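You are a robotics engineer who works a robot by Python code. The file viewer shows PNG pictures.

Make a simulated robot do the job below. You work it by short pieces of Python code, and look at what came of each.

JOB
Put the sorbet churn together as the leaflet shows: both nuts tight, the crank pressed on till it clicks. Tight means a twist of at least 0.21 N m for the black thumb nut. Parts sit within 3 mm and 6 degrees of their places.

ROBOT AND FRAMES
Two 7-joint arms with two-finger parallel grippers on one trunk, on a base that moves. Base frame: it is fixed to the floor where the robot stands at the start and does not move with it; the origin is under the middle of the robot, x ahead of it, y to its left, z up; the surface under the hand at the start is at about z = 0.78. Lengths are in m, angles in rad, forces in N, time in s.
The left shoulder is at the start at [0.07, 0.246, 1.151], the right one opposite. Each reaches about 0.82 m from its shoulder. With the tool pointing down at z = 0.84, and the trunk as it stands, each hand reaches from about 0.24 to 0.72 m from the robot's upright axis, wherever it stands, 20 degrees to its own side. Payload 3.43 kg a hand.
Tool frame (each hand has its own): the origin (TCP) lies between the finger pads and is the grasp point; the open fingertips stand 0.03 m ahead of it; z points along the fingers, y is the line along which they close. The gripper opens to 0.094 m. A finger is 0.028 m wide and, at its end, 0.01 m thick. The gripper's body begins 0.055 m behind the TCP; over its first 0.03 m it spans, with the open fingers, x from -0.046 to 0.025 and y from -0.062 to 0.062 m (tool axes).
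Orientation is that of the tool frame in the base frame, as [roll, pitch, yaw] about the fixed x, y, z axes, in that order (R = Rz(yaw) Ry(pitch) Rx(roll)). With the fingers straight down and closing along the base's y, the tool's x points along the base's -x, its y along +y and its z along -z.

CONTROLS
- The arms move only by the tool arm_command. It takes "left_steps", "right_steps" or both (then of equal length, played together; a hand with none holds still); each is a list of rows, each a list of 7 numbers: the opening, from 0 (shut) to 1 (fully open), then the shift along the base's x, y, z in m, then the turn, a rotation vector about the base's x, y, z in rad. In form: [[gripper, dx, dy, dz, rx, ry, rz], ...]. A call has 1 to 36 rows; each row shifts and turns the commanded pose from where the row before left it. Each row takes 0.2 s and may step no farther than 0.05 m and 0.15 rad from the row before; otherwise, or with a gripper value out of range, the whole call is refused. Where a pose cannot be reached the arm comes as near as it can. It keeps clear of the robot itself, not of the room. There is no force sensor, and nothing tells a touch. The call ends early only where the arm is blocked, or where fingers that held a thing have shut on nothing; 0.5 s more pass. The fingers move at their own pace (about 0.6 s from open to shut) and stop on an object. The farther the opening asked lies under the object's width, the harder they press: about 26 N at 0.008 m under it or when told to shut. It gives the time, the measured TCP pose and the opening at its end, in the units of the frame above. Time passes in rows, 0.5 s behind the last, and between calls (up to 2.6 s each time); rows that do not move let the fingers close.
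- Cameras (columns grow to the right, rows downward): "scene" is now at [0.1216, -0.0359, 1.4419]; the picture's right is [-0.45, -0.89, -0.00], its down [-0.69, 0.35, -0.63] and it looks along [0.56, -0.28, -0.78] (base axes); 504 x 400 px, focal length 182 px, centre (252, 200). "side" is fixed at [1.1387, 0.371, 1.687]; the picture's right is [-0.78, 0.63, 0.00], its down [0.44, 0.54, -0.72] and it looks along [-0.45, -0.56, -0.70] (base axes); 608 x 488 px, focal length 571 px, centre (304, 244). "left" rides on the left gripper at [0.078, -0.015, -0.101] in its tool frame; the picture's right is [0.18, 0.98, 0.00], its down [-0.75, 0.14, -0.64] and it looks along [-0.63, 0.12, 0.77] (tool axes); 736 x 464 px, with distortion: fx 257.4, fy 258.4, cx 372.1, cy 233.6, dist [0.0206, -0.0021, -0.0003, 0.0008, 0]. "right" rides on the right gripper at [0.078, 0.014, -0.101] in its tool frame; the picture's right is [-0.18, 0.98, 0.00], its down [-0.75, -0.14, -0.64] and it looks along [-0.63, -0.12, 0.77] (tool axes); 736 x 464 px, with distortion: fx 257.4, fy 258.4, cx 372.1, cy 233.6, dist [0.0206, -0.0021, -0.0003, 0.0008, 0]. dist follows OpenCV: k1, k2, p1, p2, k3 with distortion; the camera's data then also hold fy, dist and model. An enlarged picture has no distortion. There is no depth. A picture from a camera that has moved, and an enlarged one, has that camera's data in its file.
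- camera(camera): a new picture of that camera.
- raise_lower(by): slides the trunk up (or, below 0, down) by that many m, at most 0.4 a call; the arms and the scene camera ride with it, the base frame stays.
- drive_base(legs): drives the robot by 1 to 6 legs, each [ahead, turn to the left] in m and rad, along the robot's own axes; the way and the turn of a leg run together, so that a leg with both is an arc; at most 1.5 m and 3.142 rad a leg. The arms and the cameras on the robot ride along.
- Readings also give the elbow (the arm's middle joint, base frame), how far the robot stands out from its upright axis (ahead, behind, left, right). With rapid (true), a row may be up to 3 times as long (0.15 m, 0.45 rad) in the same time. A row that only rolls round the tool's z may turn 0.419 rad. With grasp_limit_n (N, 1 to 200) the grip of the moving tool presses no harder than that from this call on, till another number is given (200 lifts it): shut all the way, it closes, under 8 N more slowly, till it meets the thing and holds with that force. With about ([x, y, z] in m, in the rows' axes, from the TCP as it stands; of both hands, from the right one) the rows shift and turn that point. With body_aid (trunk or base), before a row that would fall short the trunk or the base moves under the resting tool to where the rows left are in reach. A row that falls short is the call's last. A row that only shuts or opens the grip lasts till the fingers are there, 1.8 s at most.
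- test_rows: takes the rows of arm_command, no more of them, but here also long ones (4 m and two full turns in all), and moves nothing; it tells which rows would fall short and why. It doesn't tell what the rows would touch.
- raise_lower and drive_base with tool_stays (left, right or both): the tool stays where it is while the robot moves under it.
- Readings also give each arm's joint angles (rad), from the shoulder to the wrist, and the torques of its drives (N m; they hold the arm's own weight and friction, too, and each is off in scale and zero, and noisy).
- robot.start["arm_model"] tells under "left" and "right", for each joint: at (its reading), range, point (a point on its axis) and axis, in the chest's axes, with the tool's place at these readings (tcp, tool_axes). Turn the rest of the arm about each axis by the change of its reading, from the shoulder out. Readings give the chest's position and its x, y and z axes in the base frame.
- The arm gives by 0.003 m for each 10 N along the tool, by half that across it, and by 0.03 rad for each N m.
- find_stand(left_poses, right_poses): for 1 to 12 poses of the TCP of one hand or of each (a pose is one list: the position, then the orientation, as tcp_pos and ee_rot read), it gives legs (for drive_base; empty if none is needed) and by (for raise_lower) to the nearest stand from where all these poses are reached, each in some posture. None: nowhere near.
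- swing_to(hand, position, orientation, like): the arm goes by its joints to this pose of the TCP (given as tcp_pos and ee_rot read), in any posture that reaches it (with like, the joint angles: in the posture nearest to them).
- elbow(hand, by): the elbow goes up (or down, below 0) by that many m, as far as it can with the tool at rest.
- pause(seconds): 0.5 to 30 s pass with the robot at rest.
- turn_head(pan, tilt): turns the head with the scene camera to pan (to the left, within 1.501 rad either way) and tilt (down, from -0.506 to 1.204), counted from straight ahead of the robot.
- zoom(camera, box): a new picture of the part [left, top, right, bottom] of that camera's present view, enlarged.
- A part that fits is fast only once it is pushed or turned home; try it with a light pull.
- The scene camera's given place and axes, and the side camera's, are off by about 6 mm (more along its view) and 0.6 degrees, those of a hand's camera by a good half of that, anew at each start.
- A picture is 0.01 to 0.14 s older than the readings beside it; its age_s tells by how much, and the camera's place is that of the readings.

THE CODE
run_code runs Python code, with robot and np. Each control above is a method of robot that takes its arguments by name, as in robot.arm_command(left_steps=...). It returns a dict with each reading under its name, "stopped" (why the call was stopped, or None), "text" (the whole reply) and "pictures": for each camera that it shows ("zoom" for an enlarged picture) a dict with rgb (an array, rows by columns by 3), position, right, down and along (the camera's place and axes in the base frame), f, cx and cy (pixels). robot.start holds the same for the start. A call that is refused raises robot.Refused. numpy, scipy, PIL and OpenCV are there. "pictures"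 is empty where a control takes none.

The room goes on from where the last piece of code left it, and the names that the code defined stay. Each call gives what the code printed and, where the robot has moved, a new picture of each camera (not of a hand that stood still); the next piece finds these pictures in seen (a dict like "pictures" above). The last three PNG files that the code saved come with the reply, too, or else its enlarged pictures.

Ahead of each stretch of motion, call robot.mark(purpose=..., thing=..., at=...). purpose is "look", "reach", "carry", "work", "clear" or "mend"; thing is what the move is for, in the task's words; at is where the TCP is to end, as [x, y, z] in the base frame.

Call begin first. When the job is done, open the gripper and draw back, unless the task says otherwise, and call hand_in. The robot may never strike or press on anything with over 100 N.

Request:
begin()

```text
The code runs in /workdir/runs/start0.
clock: 0.0
left_tcp_pos: [0.4781, -0.0584, 1.1257]
left_ee_rot: [3.141, 0.001, -3.141]
left_gripper_width: 0.0938
left_joint angles: [2.185, 0.054, 1.274, 1.29, 1.641, 1.854, -2.602]
left_joint torques: [16.19, 3.14, 6.62, -4.86, -0.14, 0.21, 0.06]
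left_elbow: [0.3126, 0.2346, 1.3092]
right_tcp_pos: [0.3362, -0.4812, 1.1176]
right_ee_rot: [-3.141, 0.0, 3.141]
right_gripper_width: 0.0942
right_joint angles: [2.96, -0.108, -0.833, 2.004, 0.595, -1.302, -0.56]
right_joint torques: [11.04, -6.07, -1.31, -6.74, 0.01, 0.03, 0.11]
right_elbow: [0.1418, -0.235, 1.4324]
trunk travel left (down, up): [-0.731, 0.109]
robot x, y, heading: [-0.0011, 0.0016, -0.003]
stands out: [0.535, 0.272, 0.31, 0.544]
chest position: [0.0008, -0.0016, 1.1505]
chest axes: [[1.0, 0.0, -0.0001], [0.0, 1.0, 0.0001], [0.0001, -0.0001, 1.0]]
head pan, tilt: [-0.463, 0.887]
at 0 s; pictures: scene, right, left, side
```

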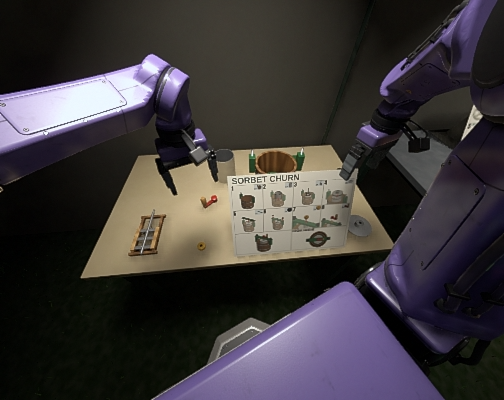

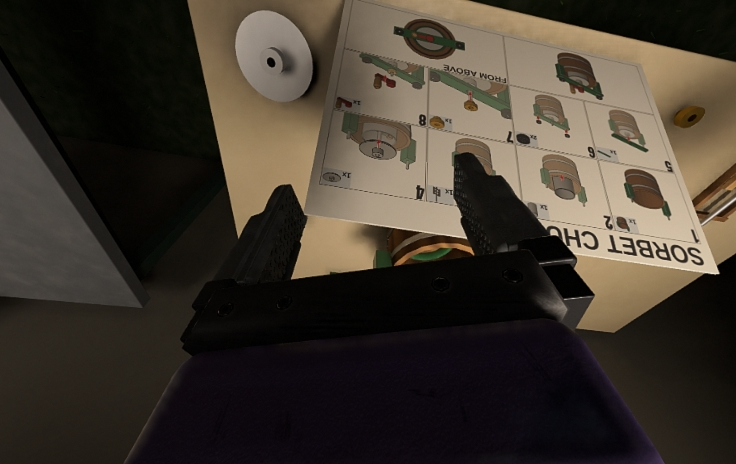

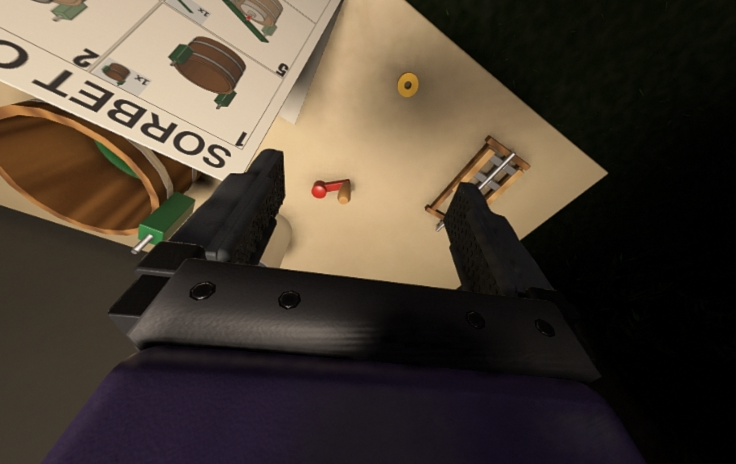

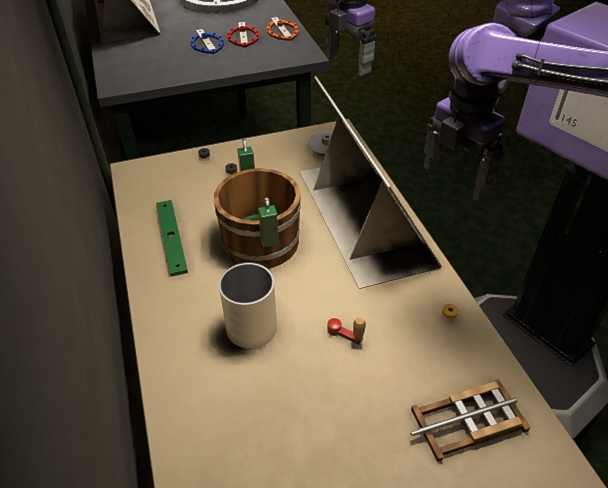

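```python
print(robot.start.keys())
from PIL import Image
def sv(p,name):
    Image.fromarray(p['rgb']).save(name)
r=robot.zoom(camera='scene',box=[220,160,365,265]); print(r['text']); z=r['pictures']['zoom']; print(z['rgb'].shape,{k:v for k,v in z.items() if k!='rgb'}); sv(z,'a.png')
r=robot.zoom(camera='scene',box=[225,172,297,235]); sv(r['pictures']['zoom'],'b.png')
r=robot.zoom(camera='scene',box=[287,172,359,235]); sv(r['pictures']['zoom'],'c.png')
print(robot.start['arm_model'])
```

```text
dict_keys(['stopped', 'text', 'clock', 'left_tcp_pos', 'left_ee_rot', 'left_gripper_width', 'left_joint angles', 'left_joint torques', 'left_elbow', 'right_tcp_pos', 'right_ee_rot', 'right_gripper_width', 'right_joint angles', 'right_joint torques', 'right_elbow', 'trunk travel left (down, up)', 'robot x, y, heading', 'stands out', 'chest position', 'chest axes', 'head pan, tilt', 'pictures', 'arm_model'])
3.48 times; it has an f, cx and cy of its own
(400, 504, 3) {'position': array([ 0.1216, -0.0359,  1.4419]), 'right': array([-4.469e-01, -8.946e-01, -1.000e-04]), 'down': array([-0.6937,  0.3466, -0.6314]), 'along': array([ 0.5648, -0.2821, -0.7755]), 'f': 632.7, 'cx': 111.2, 'cy': 156.6, 'age_s': 0.046}
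{'left': {'at': [2.18463, 0.05463, 1.27444, 1.28945, 1.64009, 1.85354, -2.60176], 'range': [[-1.15192, 2.96706], [-0.40143, 2.56563], [-2.56563, 2.56563], [0.03491, 2.51327], [-2.86234, 2.86234], [-2.86234, 2.86234], [-3.00197, 3.00197]], 'point': [[0.0699, 0.1772, 0.0001], [0.0699, 0.2464, 0.0], [0.1407, 0.2512, 0.05], [0.3124, 0.234, 0.1604], [0.3799, 0.1468, 0.1742], [0.4775, -0.0584, 0.165], [0.4776, -0.0584, 0.11]], 'axis': [[0.0, -1.0, 0.0001], [-0.5761, 0.0001, 0.8174], [-0.8162, -0.0548, -0.5752], [0.5379, 0.2914, -0.791], [-0.4293, 0.9023, 0.0405], [0.4443, 0.7433, 0.5002], [-0.0005, 0.0003, 1.0]], 'slides': [False, False, False, False, False, False, False], 'tcp': [0.4776, -0.0584, -0.025], 'tool_axes': [[-1.0, -0.0007, -0.0005], [-0.0007, 1.0, -0.0003], [0.0005, -0.0003, -1.0]]}, 'right': {'at': [2.96008, -0.10838, -0.83305, 2.00399, 0.59568, -1.30184, -0.56025], 'range': [[-1.15192, 2.96706], [-0.40143, 2.56563], [-2.56563, 2.56563], [0.03491, 2.51327], [-2.86234, 2.86234], [-2.86234, 2.86234], [-3.00197, 3.00197]], 'point': [[0.0699, -0.1769, 0.0001], [0.0699, -0.2461, 0.0001], [0.0854, -0.2367, 0.085], [0.1418, -0.2366, 0.282], [0.2127, -0.3191, 0.2597], [0.3351, -0.4813, 0.1576], [0.3351, -0.4814, 0.1026]], 'axis': [[0.0, -1.0, 0.0001], [0.9836, 0.0, -0.1804], [0.1793, 0.1083, 0.9778], [0.7147, 0.6687, -0.2052], [0.5383, -0.7131, -0.449], [-0.46, -0.7337, -0.5001], [0.0003, -0.0003, -1.0]], 'slides': [False, False, False, False, False, False, False], 'tcp': [0.3352, -0.4814, -0.0324], 'tool_axes': [[-1.0, 0.0, -0.0003], [0.0, 1.0, -0.0003], [0.0003, -0.0003, -1.0]]}}
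at 0 s; pictures: a.png, b.png, c.png
```

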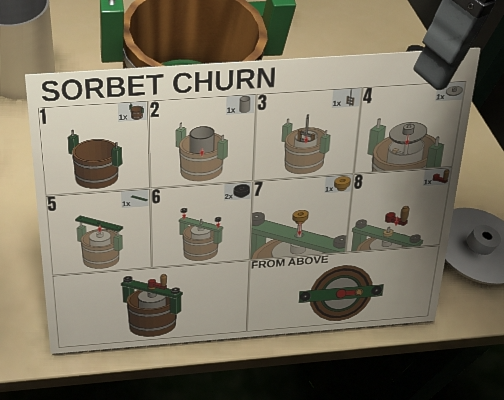

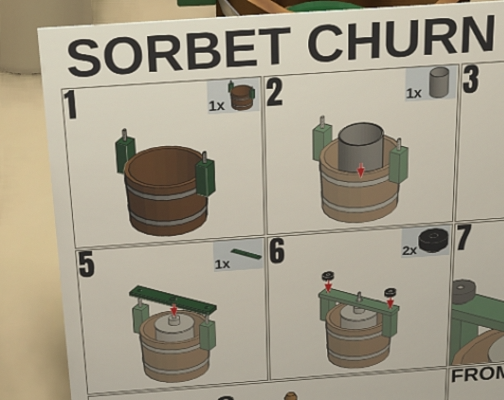

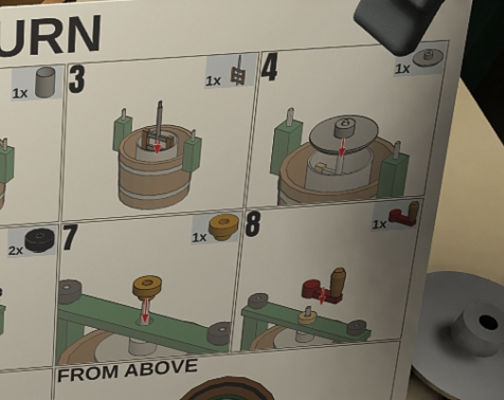

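```python
def Z(cam,box,name=None):
    r=robot.zoom(camera=cam,box=[int(b) for b in box]); z=r['pictures']['zoom']
    if name: sv(z,name)
    return z
z=Z('right',[310,0,530,215]); Image.fromarray(z['rgb']).rotate(180).resize((z['rgb'].shape[1]*2,z['rgb'].shape[0]*2),Image.LANCZOS).save('a.png')
z=Z('right',[490,20,710,245]); Image.fromarray(z['rgb']).rotate(180).resize((z['rgb'].shape[1]*2,z['rgb'].shape[0]*2),Image.LANCZOS).save('b.png')
z=Z('scene',[245,222,340,262]); Image.fromarray(z['rgb']).resize((z['rgb'].shape[1]*2,z['rgb'].shape[0]*2),Image.LANCZOS).save('c.png')
```

```text
at 0 s; pictures: a.png, b.png, c.png
```

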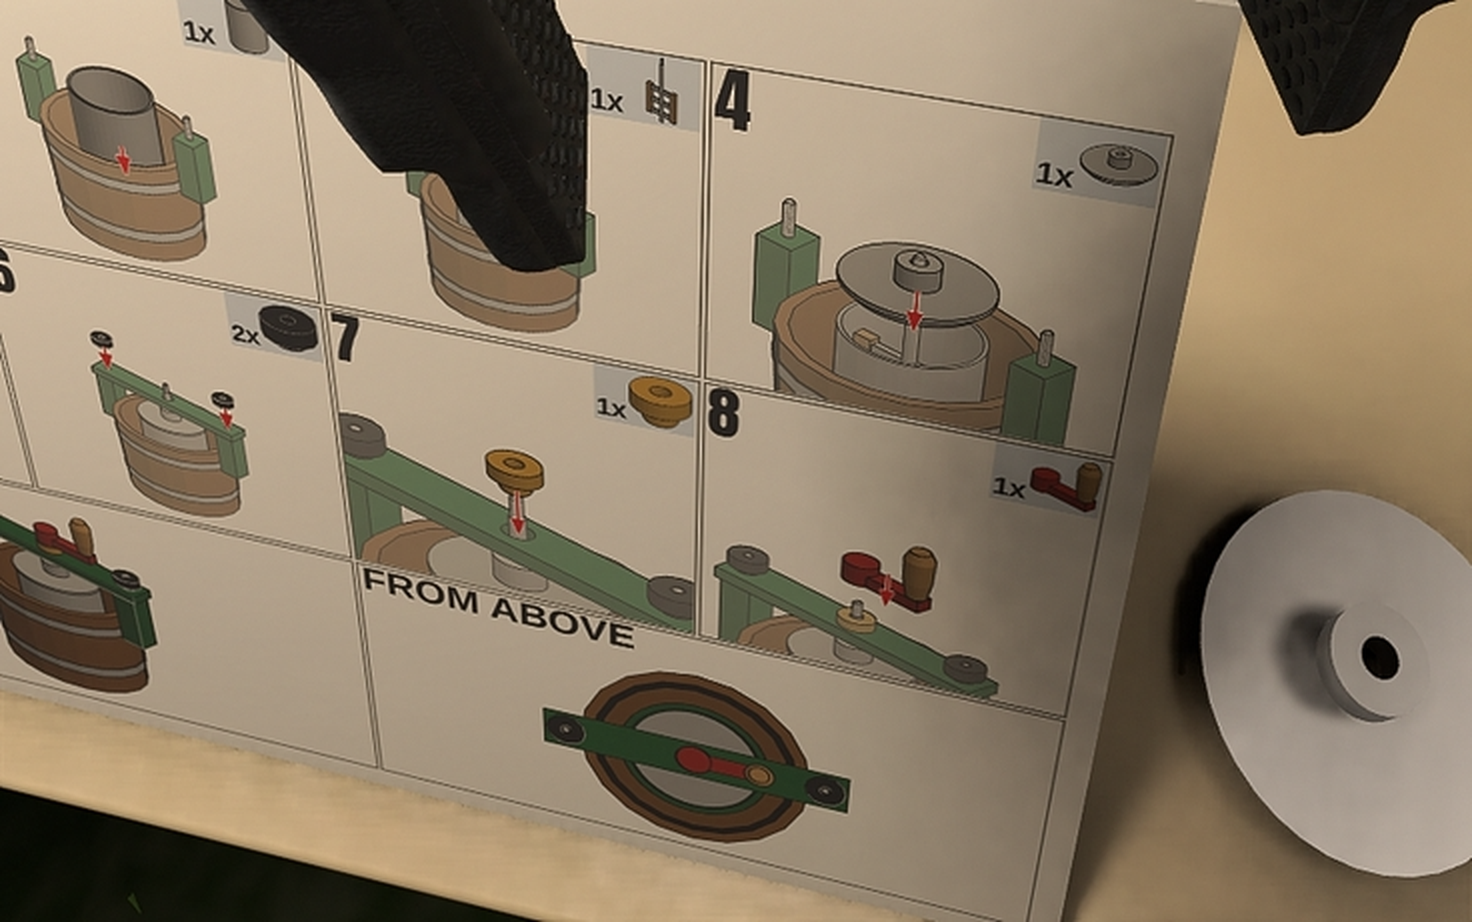

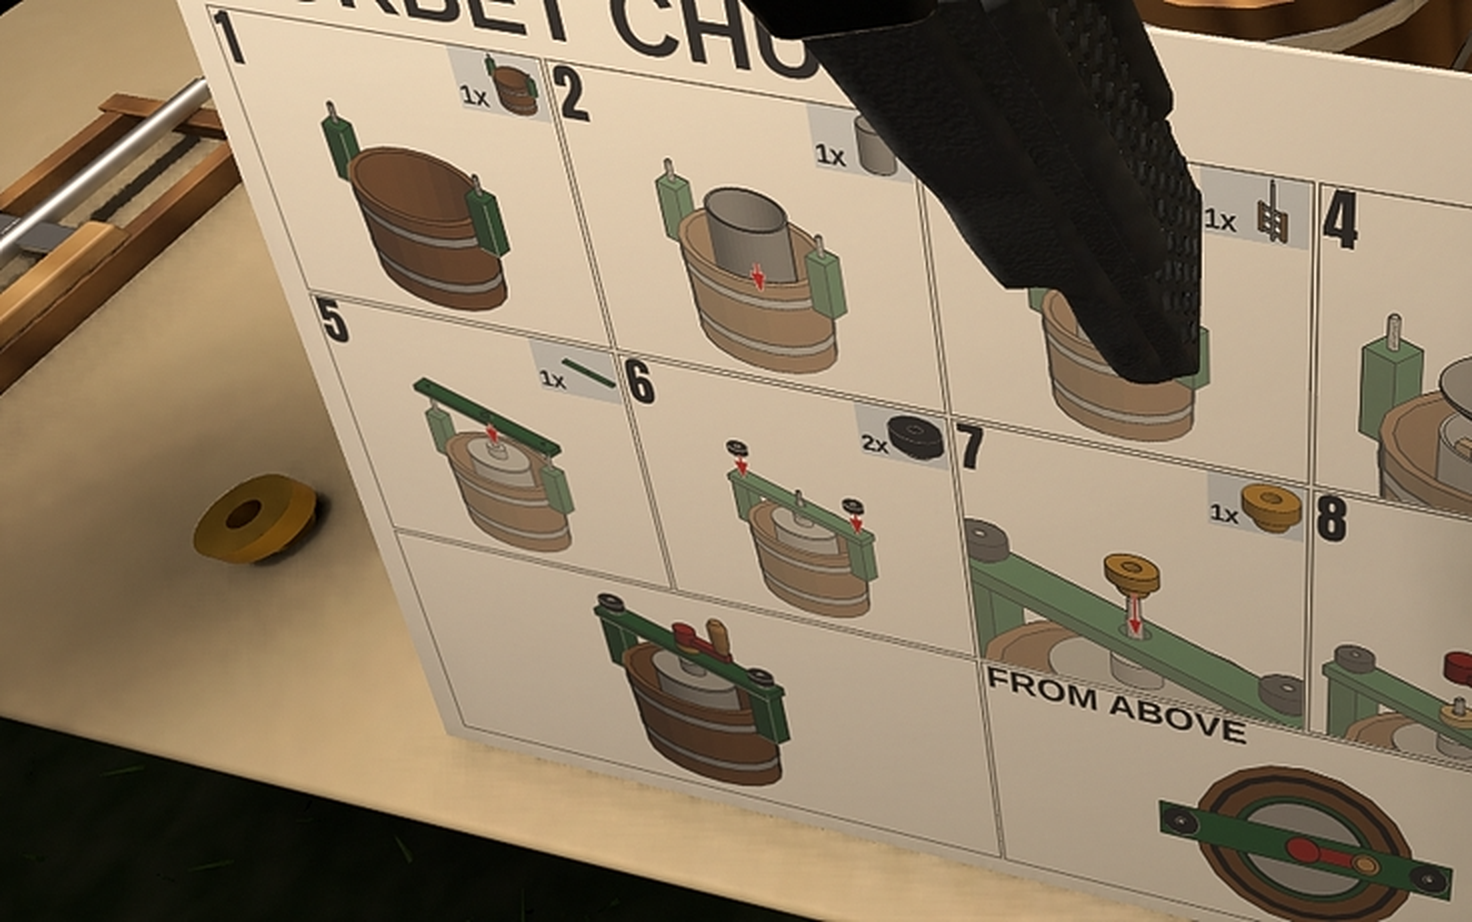

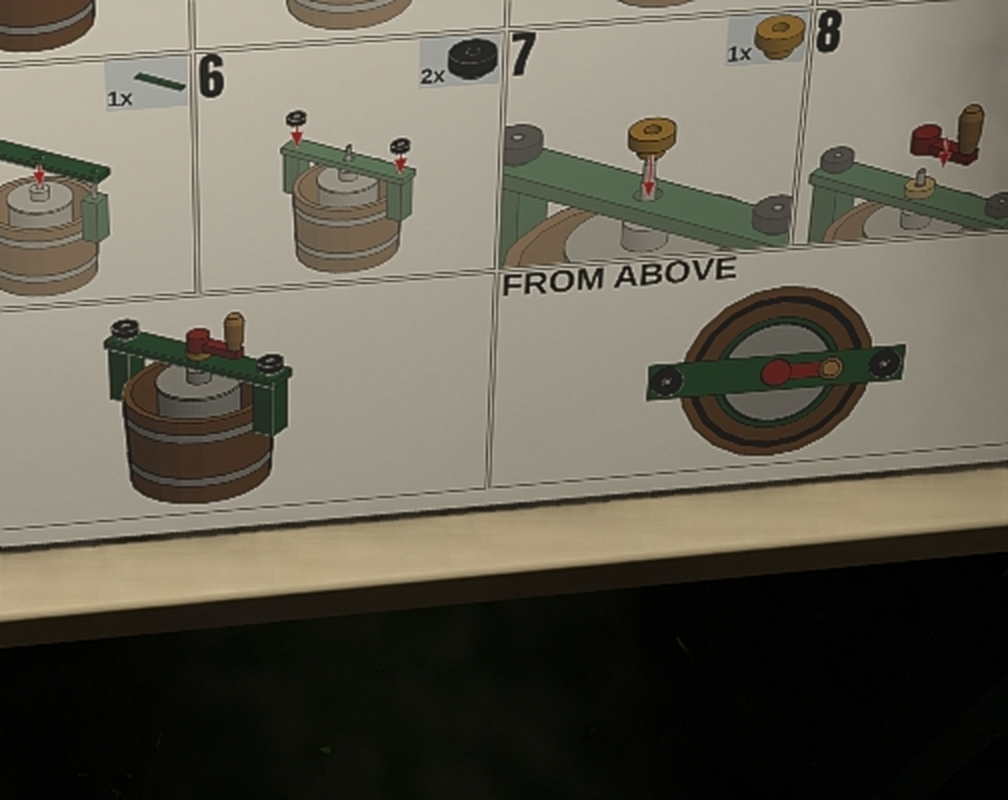

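```python
def up(z,name,k=2):
    Image.fromarray(z['rgb']).resize((int(z['rgb'].shape[1]*k),int(z['rgb'].shape[0]*k)),Image.LANCZOS).save(name)
S={}
S['tub']=Z('side',[150,130,340,282]); up(S['tub'],'a.png')
S['can']=Z('side',[205,250,385,394]); up(S['can'],'b.png')
S['dash']=Z('side',[400,360,540,472]); up(S['dash'],'c.png')
for k,z in S.items(): print(k,z['rgb'].shape,{k:v for k,v in z.items() if k!='rgb'})
```

```text
tub (488, 608, 3) {'position': array([1.1387, 0.371 , 1.687 ]), 'right': array([-0.7805,  0.6251,  0.    ]), 'down': array([ 0.4361,  0.5445, -0.7165]), 'along': array([-0.4479, -0.5592, -0.6976]), 'f': 1827.0, 'cx': 492.8, 'cy': 365.6, 'age_s': 0.09}
can (488, 608, 3) {'position': array([1.1387, 0.371 , 1.687 ]), 'right': array([-0.7805,  0.6251,  0.    ]), 'down': array([ 0.4361,  0.5445, -0.7165]), 'along': array([-0.4479, -0.5592, -0.6976]), 'f': 1928.5, 'cx': 334.4, 'cy': -19.5, 'age_s': 0.09}
dash (488, 608, 3) {'position': array([1.1387, 0.371 , 1.687 ]), 'right': array([-0.7805,  0.6251,  0.    ]), 'down': array([ 0.4361,  0.5445, -0.7165]), 'along': array([-0.4479, -0.5592, -0.6976]), 'f': 2479.5, 'cx': -416.9, 'cy': -503.0, 'age_s': 0.09}
at 0 s; pictures: a.png, b.png, c.png
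```

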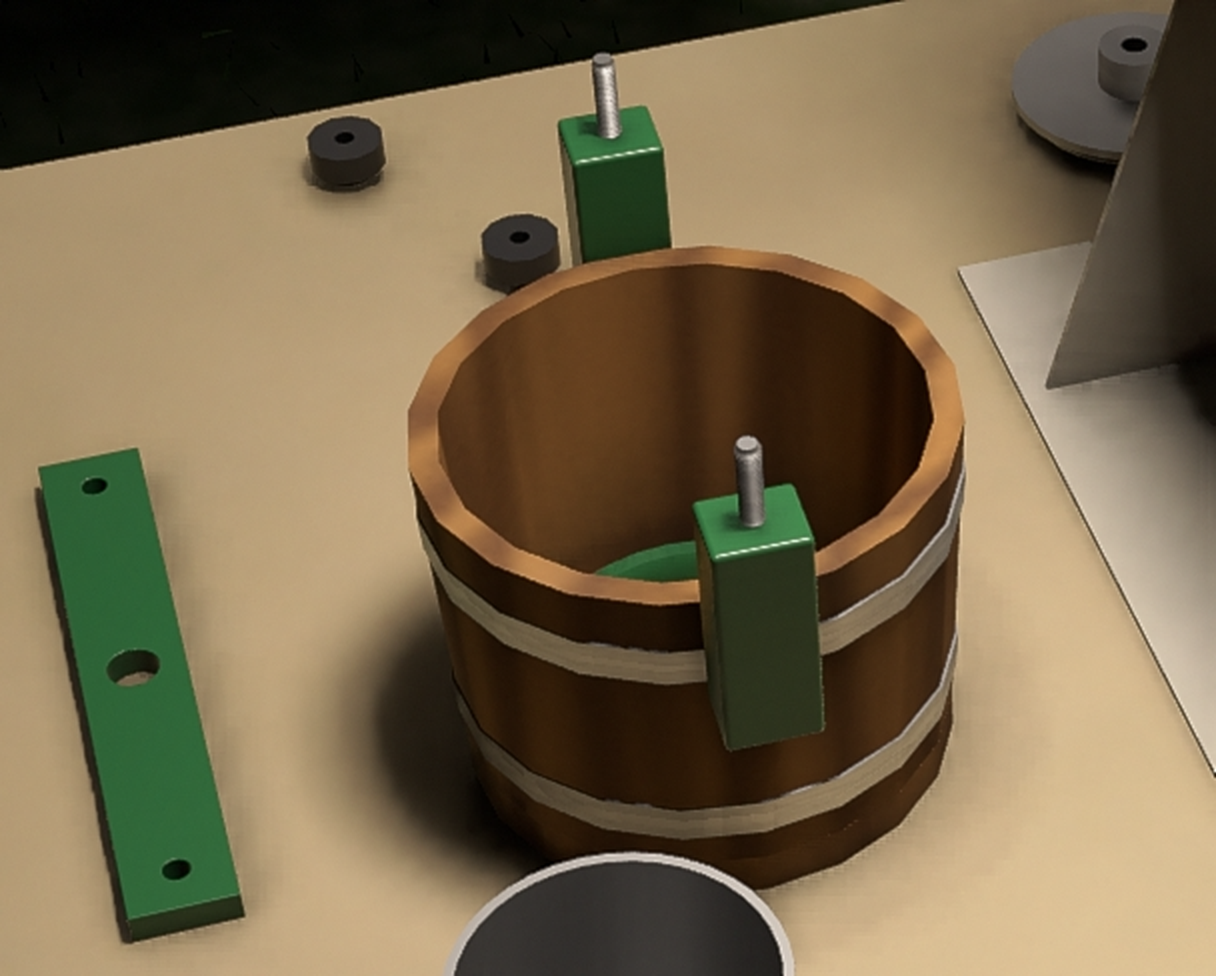

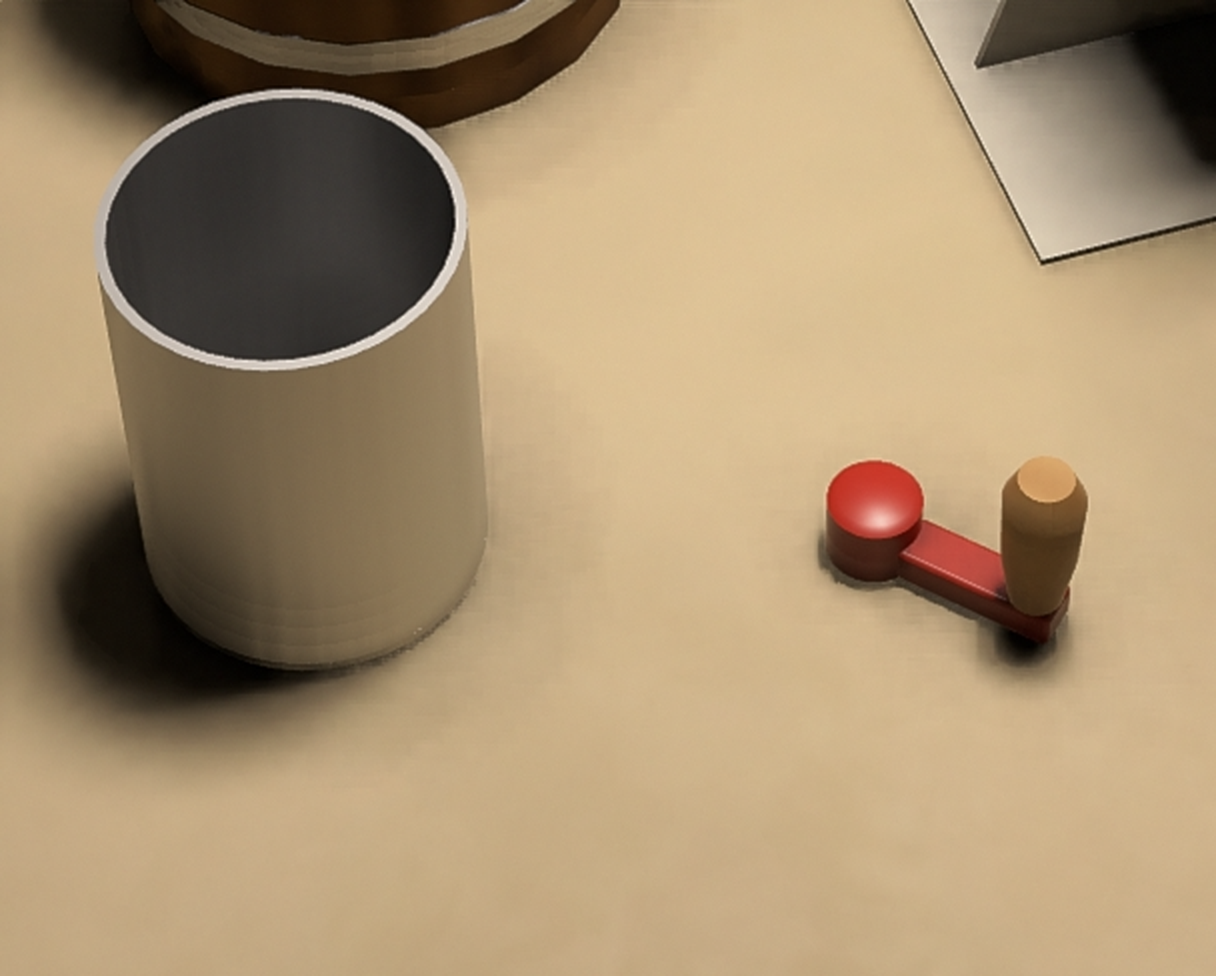

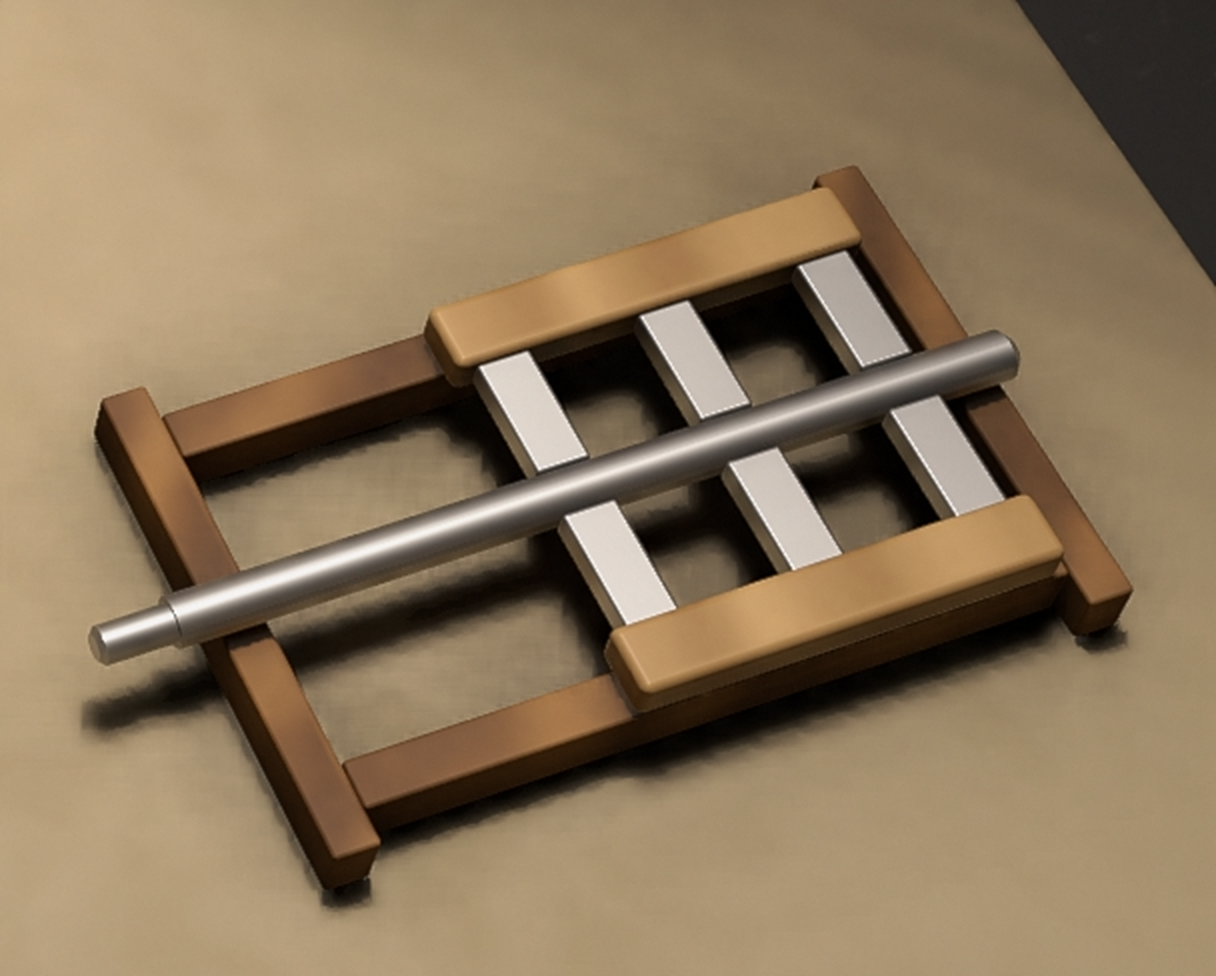

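```python
S['s_tub']=Z('scene',[205,135,315,190]); up(S['s_tub'],'a.png',2.5)
S['s_dash']=Z('scene',[120,185,225,268]); up(S['s_dash'],'b.png',2.5)
S['l_all']=Z('left',[280,50,560,250]); up(S['l_all'],'c.png')
for k,z in S.items(): print(k,z['rgb'].shape,{k:v for k,v in z.items() if k!='rgb'})
```

```text
tub (488, 608, 3) {'position': array([1.1387, 0.371 , 1.687 ]), 'right': array([-0.7805,  0.6251,  0.    ]), 'down': array([ 0.4361,  0.5445, -0.7165]), 'along': array([-0.4479, -0.5592, -0.6976]), 'f': 1827.0, 'cx': 492.8, 'cy': 365.6, 'age_s': 0.09}
can (488, 608, 3) {'position': array([1.1387, 0.371 , 1.687 ]), 'right': array([-0.7805,  0.6251,  0.    ]), 'down': array([ 0.4361,  0.5445, -0.7165]), 'along': array([-0.4479, -0.5592, -0.6976]), 'f': 1928.5, 'cx': 334.4, 'cy': -19.5, 'age_s': 0.09}
dash (488, 608, 3) {'position': array([1.1387, 0.371 , 1.687 ]), 'right': array([-0.7805,  0.6251,  0.    ]), 'down': array([ 0.4361,  0.5445, -0.7165]), 'along': array([-0.4479, -0.5592, -0.6976]), 'f': 2479.5, 'cx': -416.9, 'cy': -503.0, 'age_s': 0.09}
s_tub (400, 504, 3) {'position': array([ 0.1216, -0.0359,  1.4419]), 'right': array([-4.469e-01, -8.946e-01, -1.000e-04]), 'down': array([-0.6937,  0.3466, -0.6314]), 'along': array([ 0.5648, -0.2821, -0.7755]), 'f': 834.0, 'cx': 215.3, 'cy': 371.8, 'age_s': 0.046}
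s_dash (400, 504, 3) {'position': array([ 0.1216, -0.0359,  1.4419]), 'right': array([-4.469e-01, -8.946e-01, -1.000e-04]), 'down': array([-0.6937,  0.3466, -0.6314]), 'along': array([ 0.5648, -0.2821, -0.7755]), 'f': 873.7, 'cx': 633.6, 'cy': 72.8, 'age_s': 0.046}
l_all (461, 736, 3) {'position': array([ 0.4013, -0.0744,  1.2261]), 'right': array([-1.842e-01,  9.829e-01,  2.000e-04]), 'down': array([0.7538, 0.1412, 0.6417]), 'along': array([ 0.6307,  0.1183, -0.7669]), 'f': 601.4, 'cx': 258.4, 'cy': 422.5, 'age_s': 0.018}
at 0 s; pictures: a.png, b.png, c.png
```

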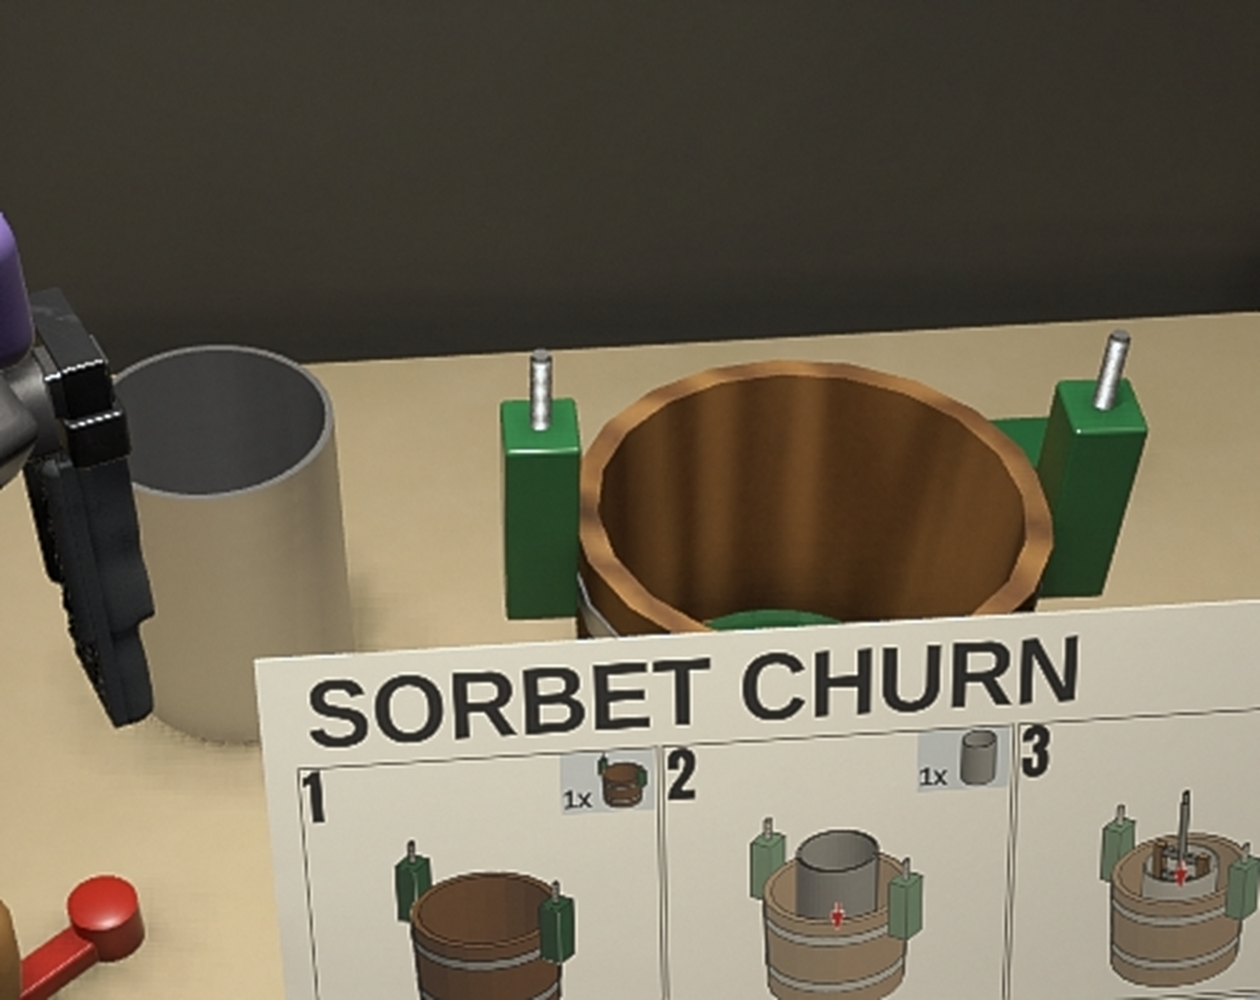

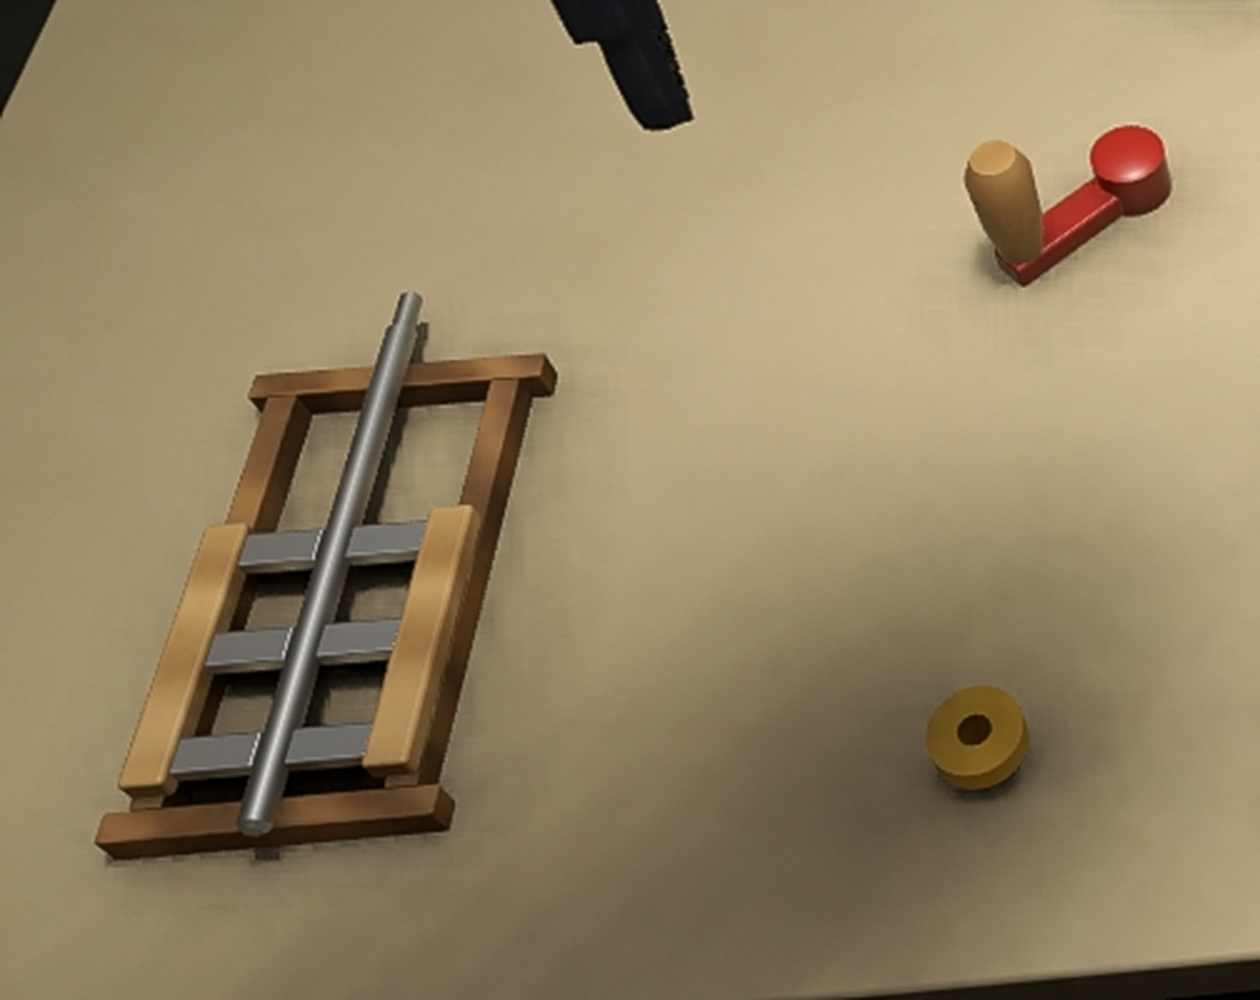

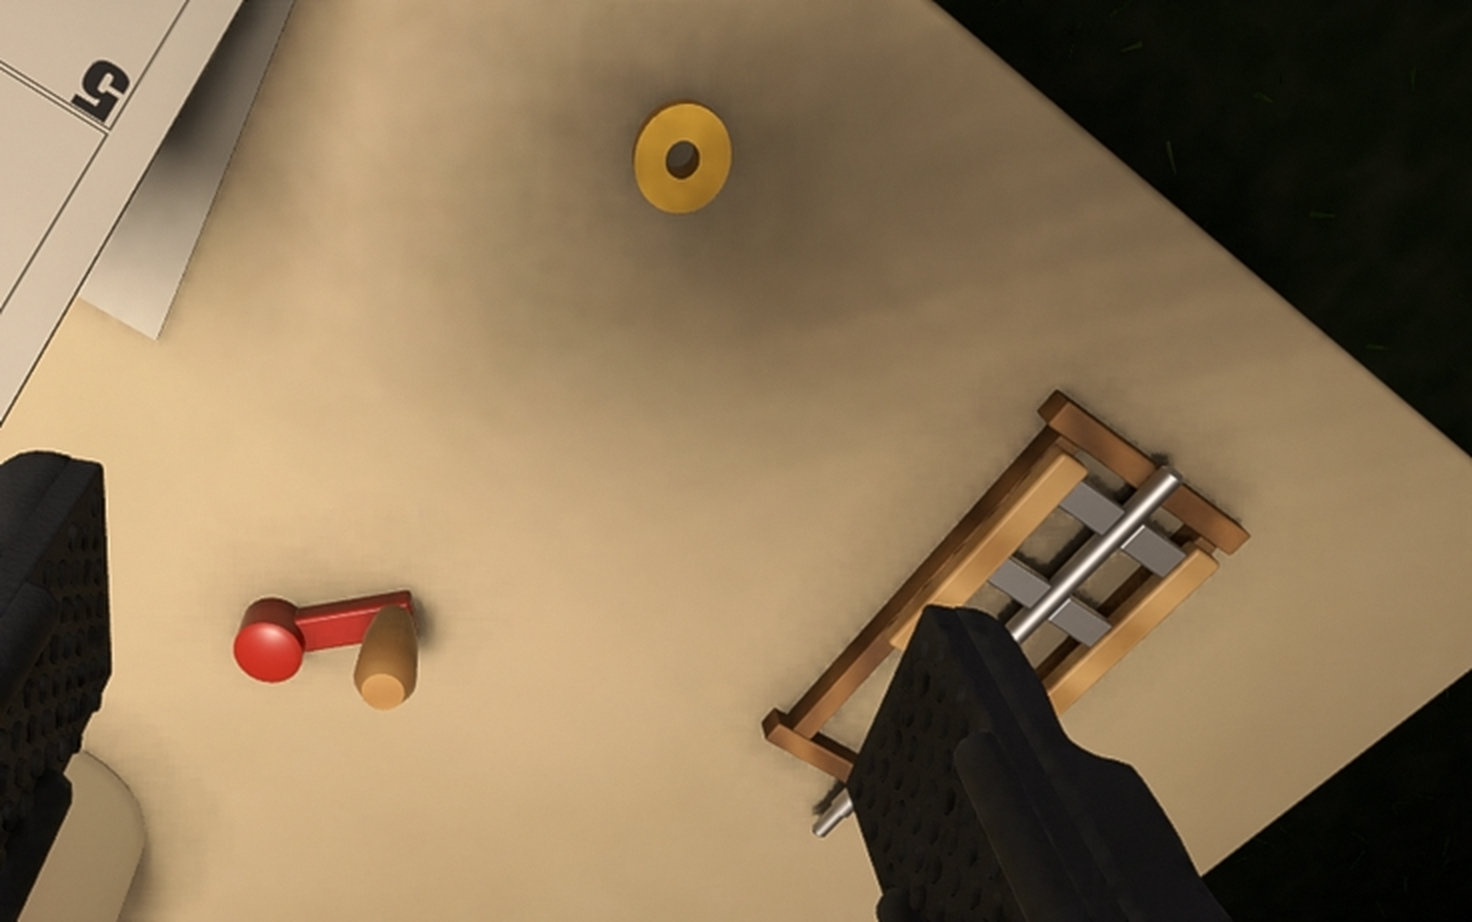

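```python
S['l_tub']=Z('left',[0,80,260,270]); up(S['l_tub'],'a.png')
S['r_lid']=Z('right',[180,0,480,270]); up(S['r_lid'],'b.png')
S['leaf']=Z('side',[290,65,480,330]); up(S['leaf'],'c.png',2.5)
for k in ['l_tub','r_lid','leaf']: z=S[k]; print(k,z['rgb'].shape,{k:v for k,v in z.items() if k!='rgb'})
```

```text
l_tub (461, 736, 3) {'position': array([ 0.4013, -0.0744,  1.2261]), 'right': array([-1.842e-01,  9.829e-01,  2.000e-04]), 'down': array([0.7538, 0.1412, 0.6417]), 'along': array([ 0.6307,  0.1183, -0.7669]), 'f': 632.5, 'cx': 905.3, 'cy': 371.9, 'age_s': 0.018}
r_lid (461, 736, 3) {'position': array([ 0.2577, -0.4675,  1.2178]), 'right': array([ 1.841e-01,  9.829e-01, -1.000e-04]), 'down': array([ 0.7542, -0.1411,  0.6413]), 'along': array([ 0.6304, -0.1182, -0.7673]), 'f': 447.2, 'cx': 440.0, 'cy': 397.8, 'age_s': 0.031}
leaf (488, 608, 3) {'position': array([1.1387, 0.371 , 1.687 ]), 'right': array([-0.7805,  0.6251,  0.    ]), 'down': array([ 0.4361,  0.5445, -0.7165]), 'along': array([-0.4479, -0.5592, -0.6976]), 'f': 1051.4, 'cx': 154.8, 'cy': 329.6, 'age_s': 0.09}
at 0 s; pictures: a.png, b.png, c.png
```

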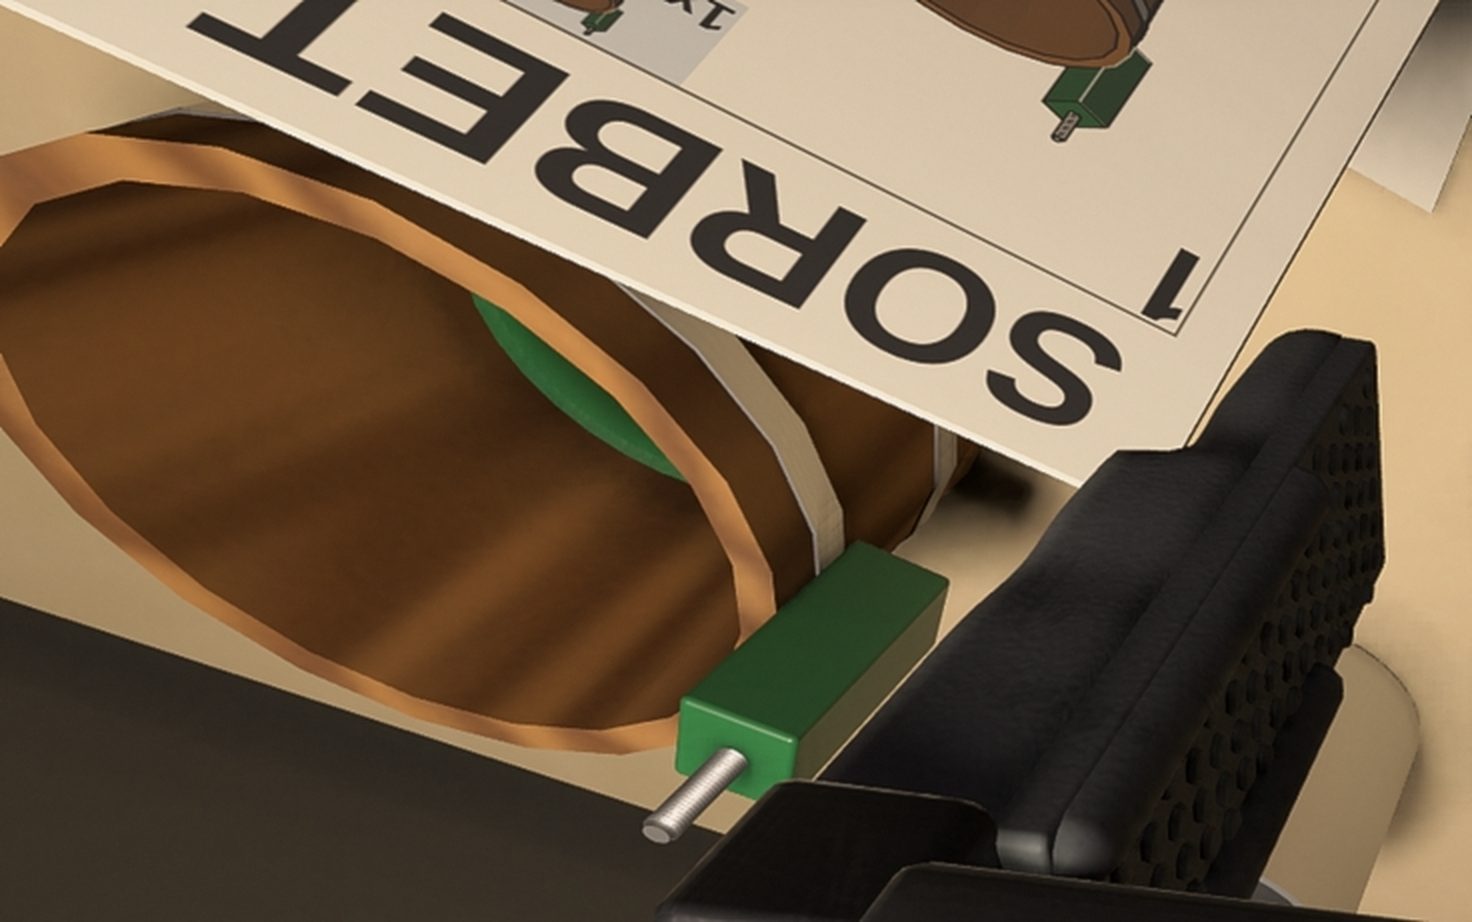

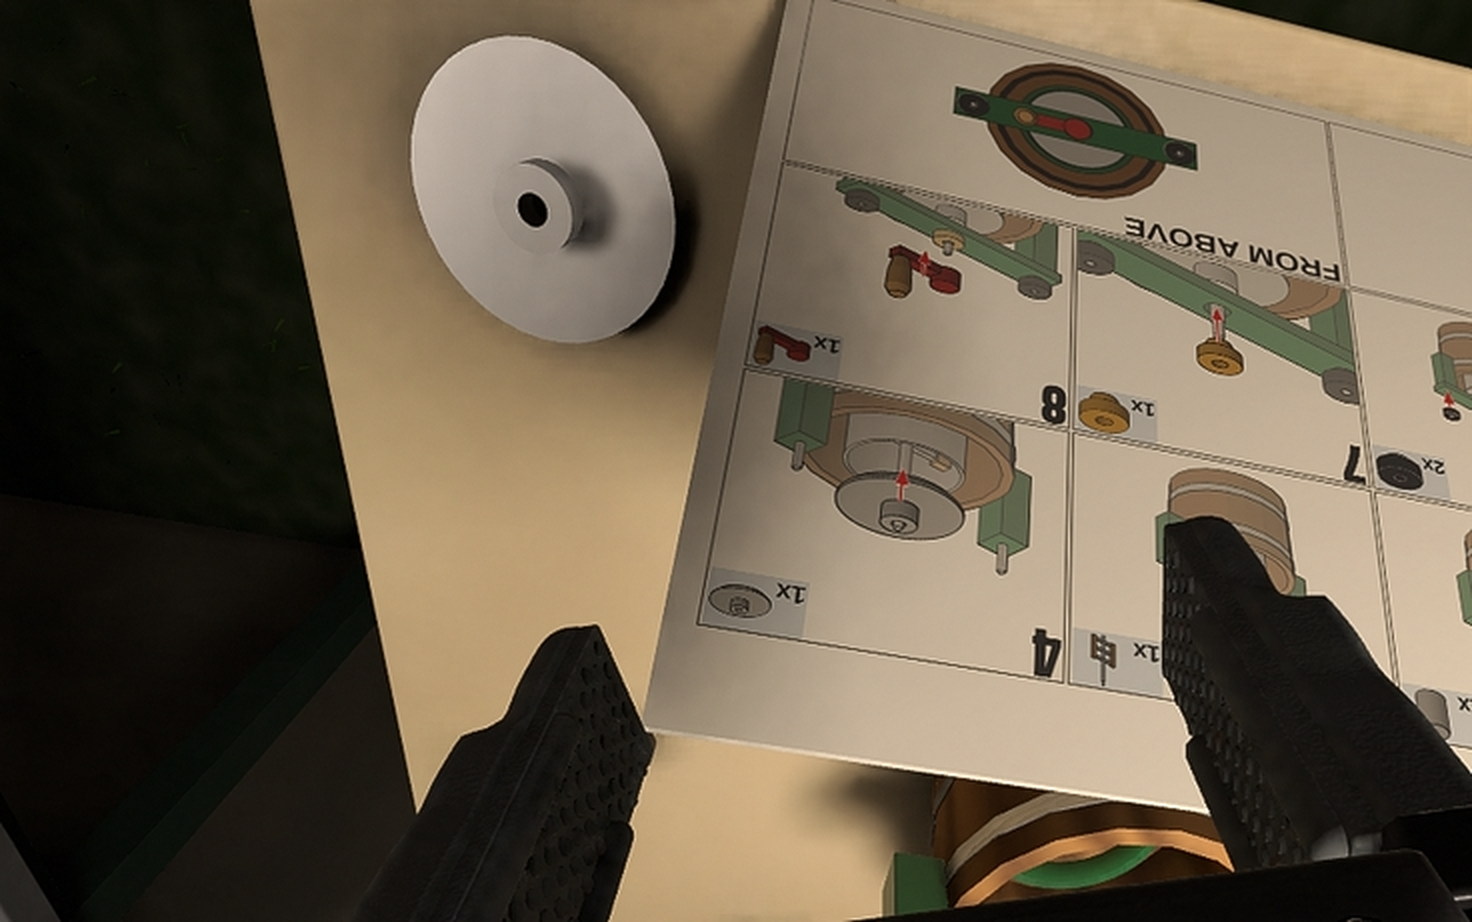

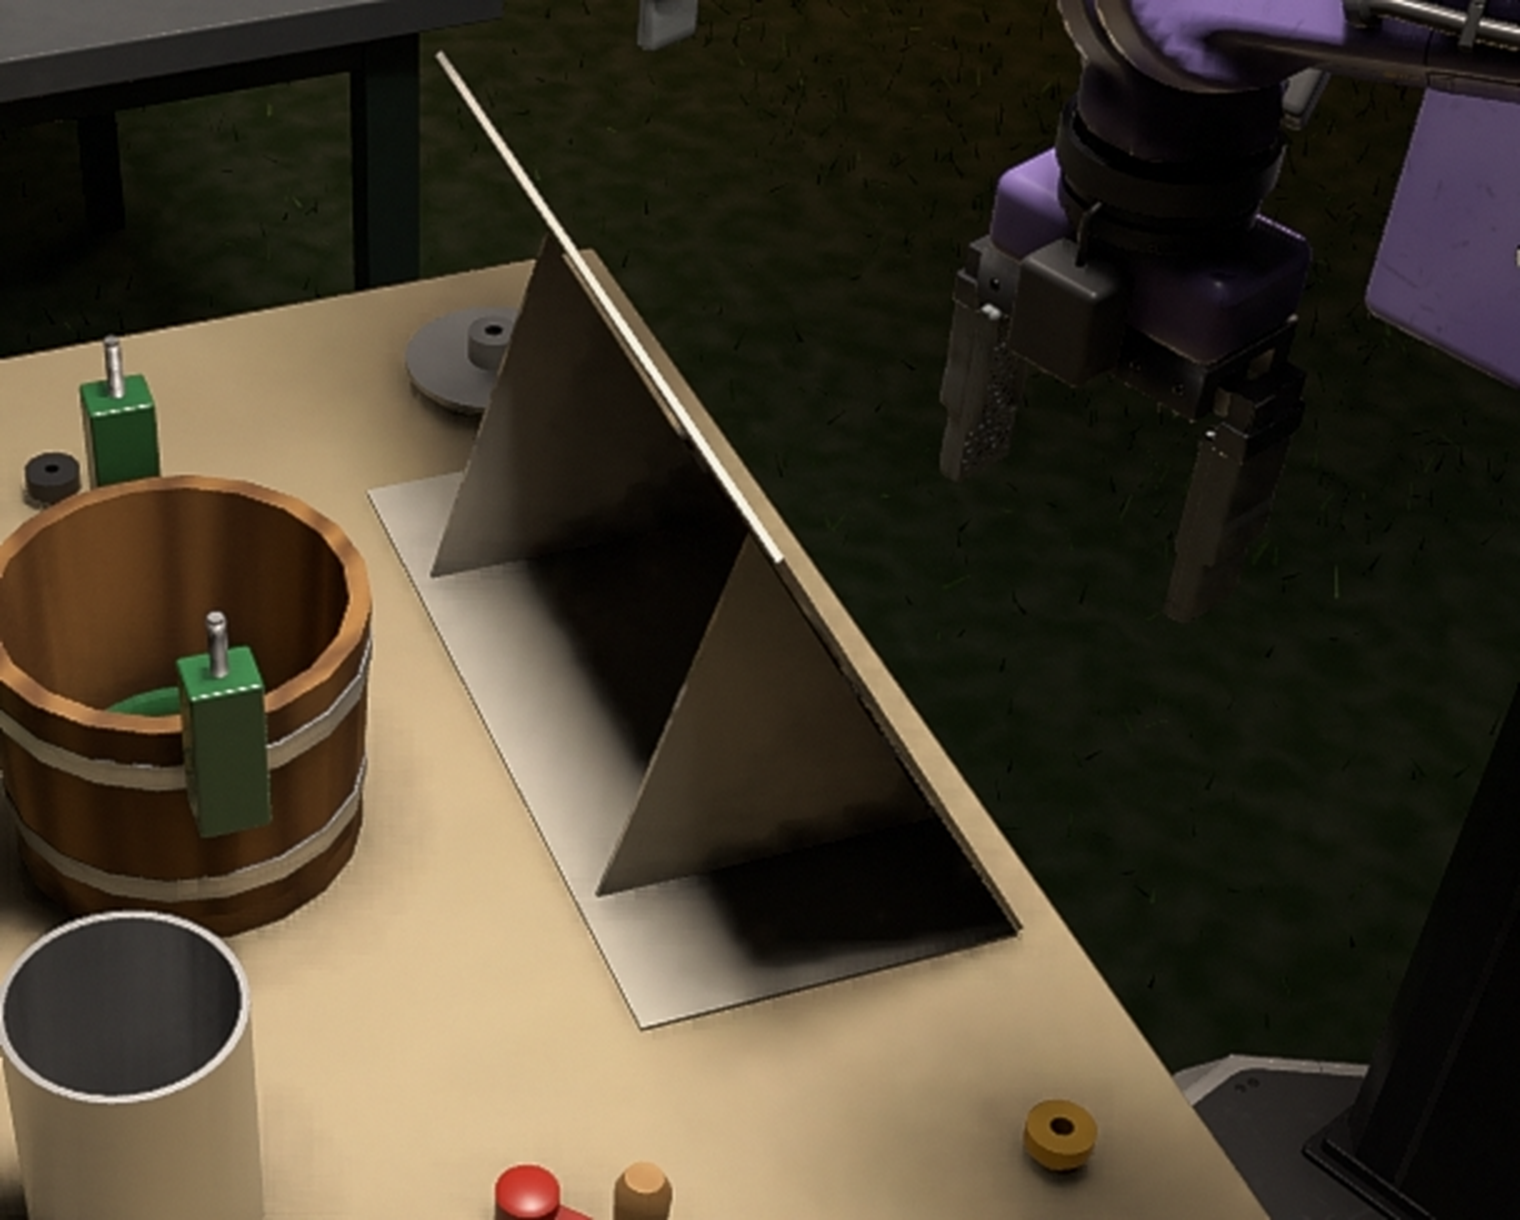

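```python
S['s_leaf']=Z('scene',[220,140,400,270]); up(S['s_leaf'],'a.png',3)
S['r_b']=Z('right',[560,40,736,340]); up(S['r_b'],'b.png')
S['s_all']=Z('scene',[70,140,250,285]); up(S['s_all'],'c.png',3)
```

```text
at 0 s; pictures: a.png, b.png, c.png
```

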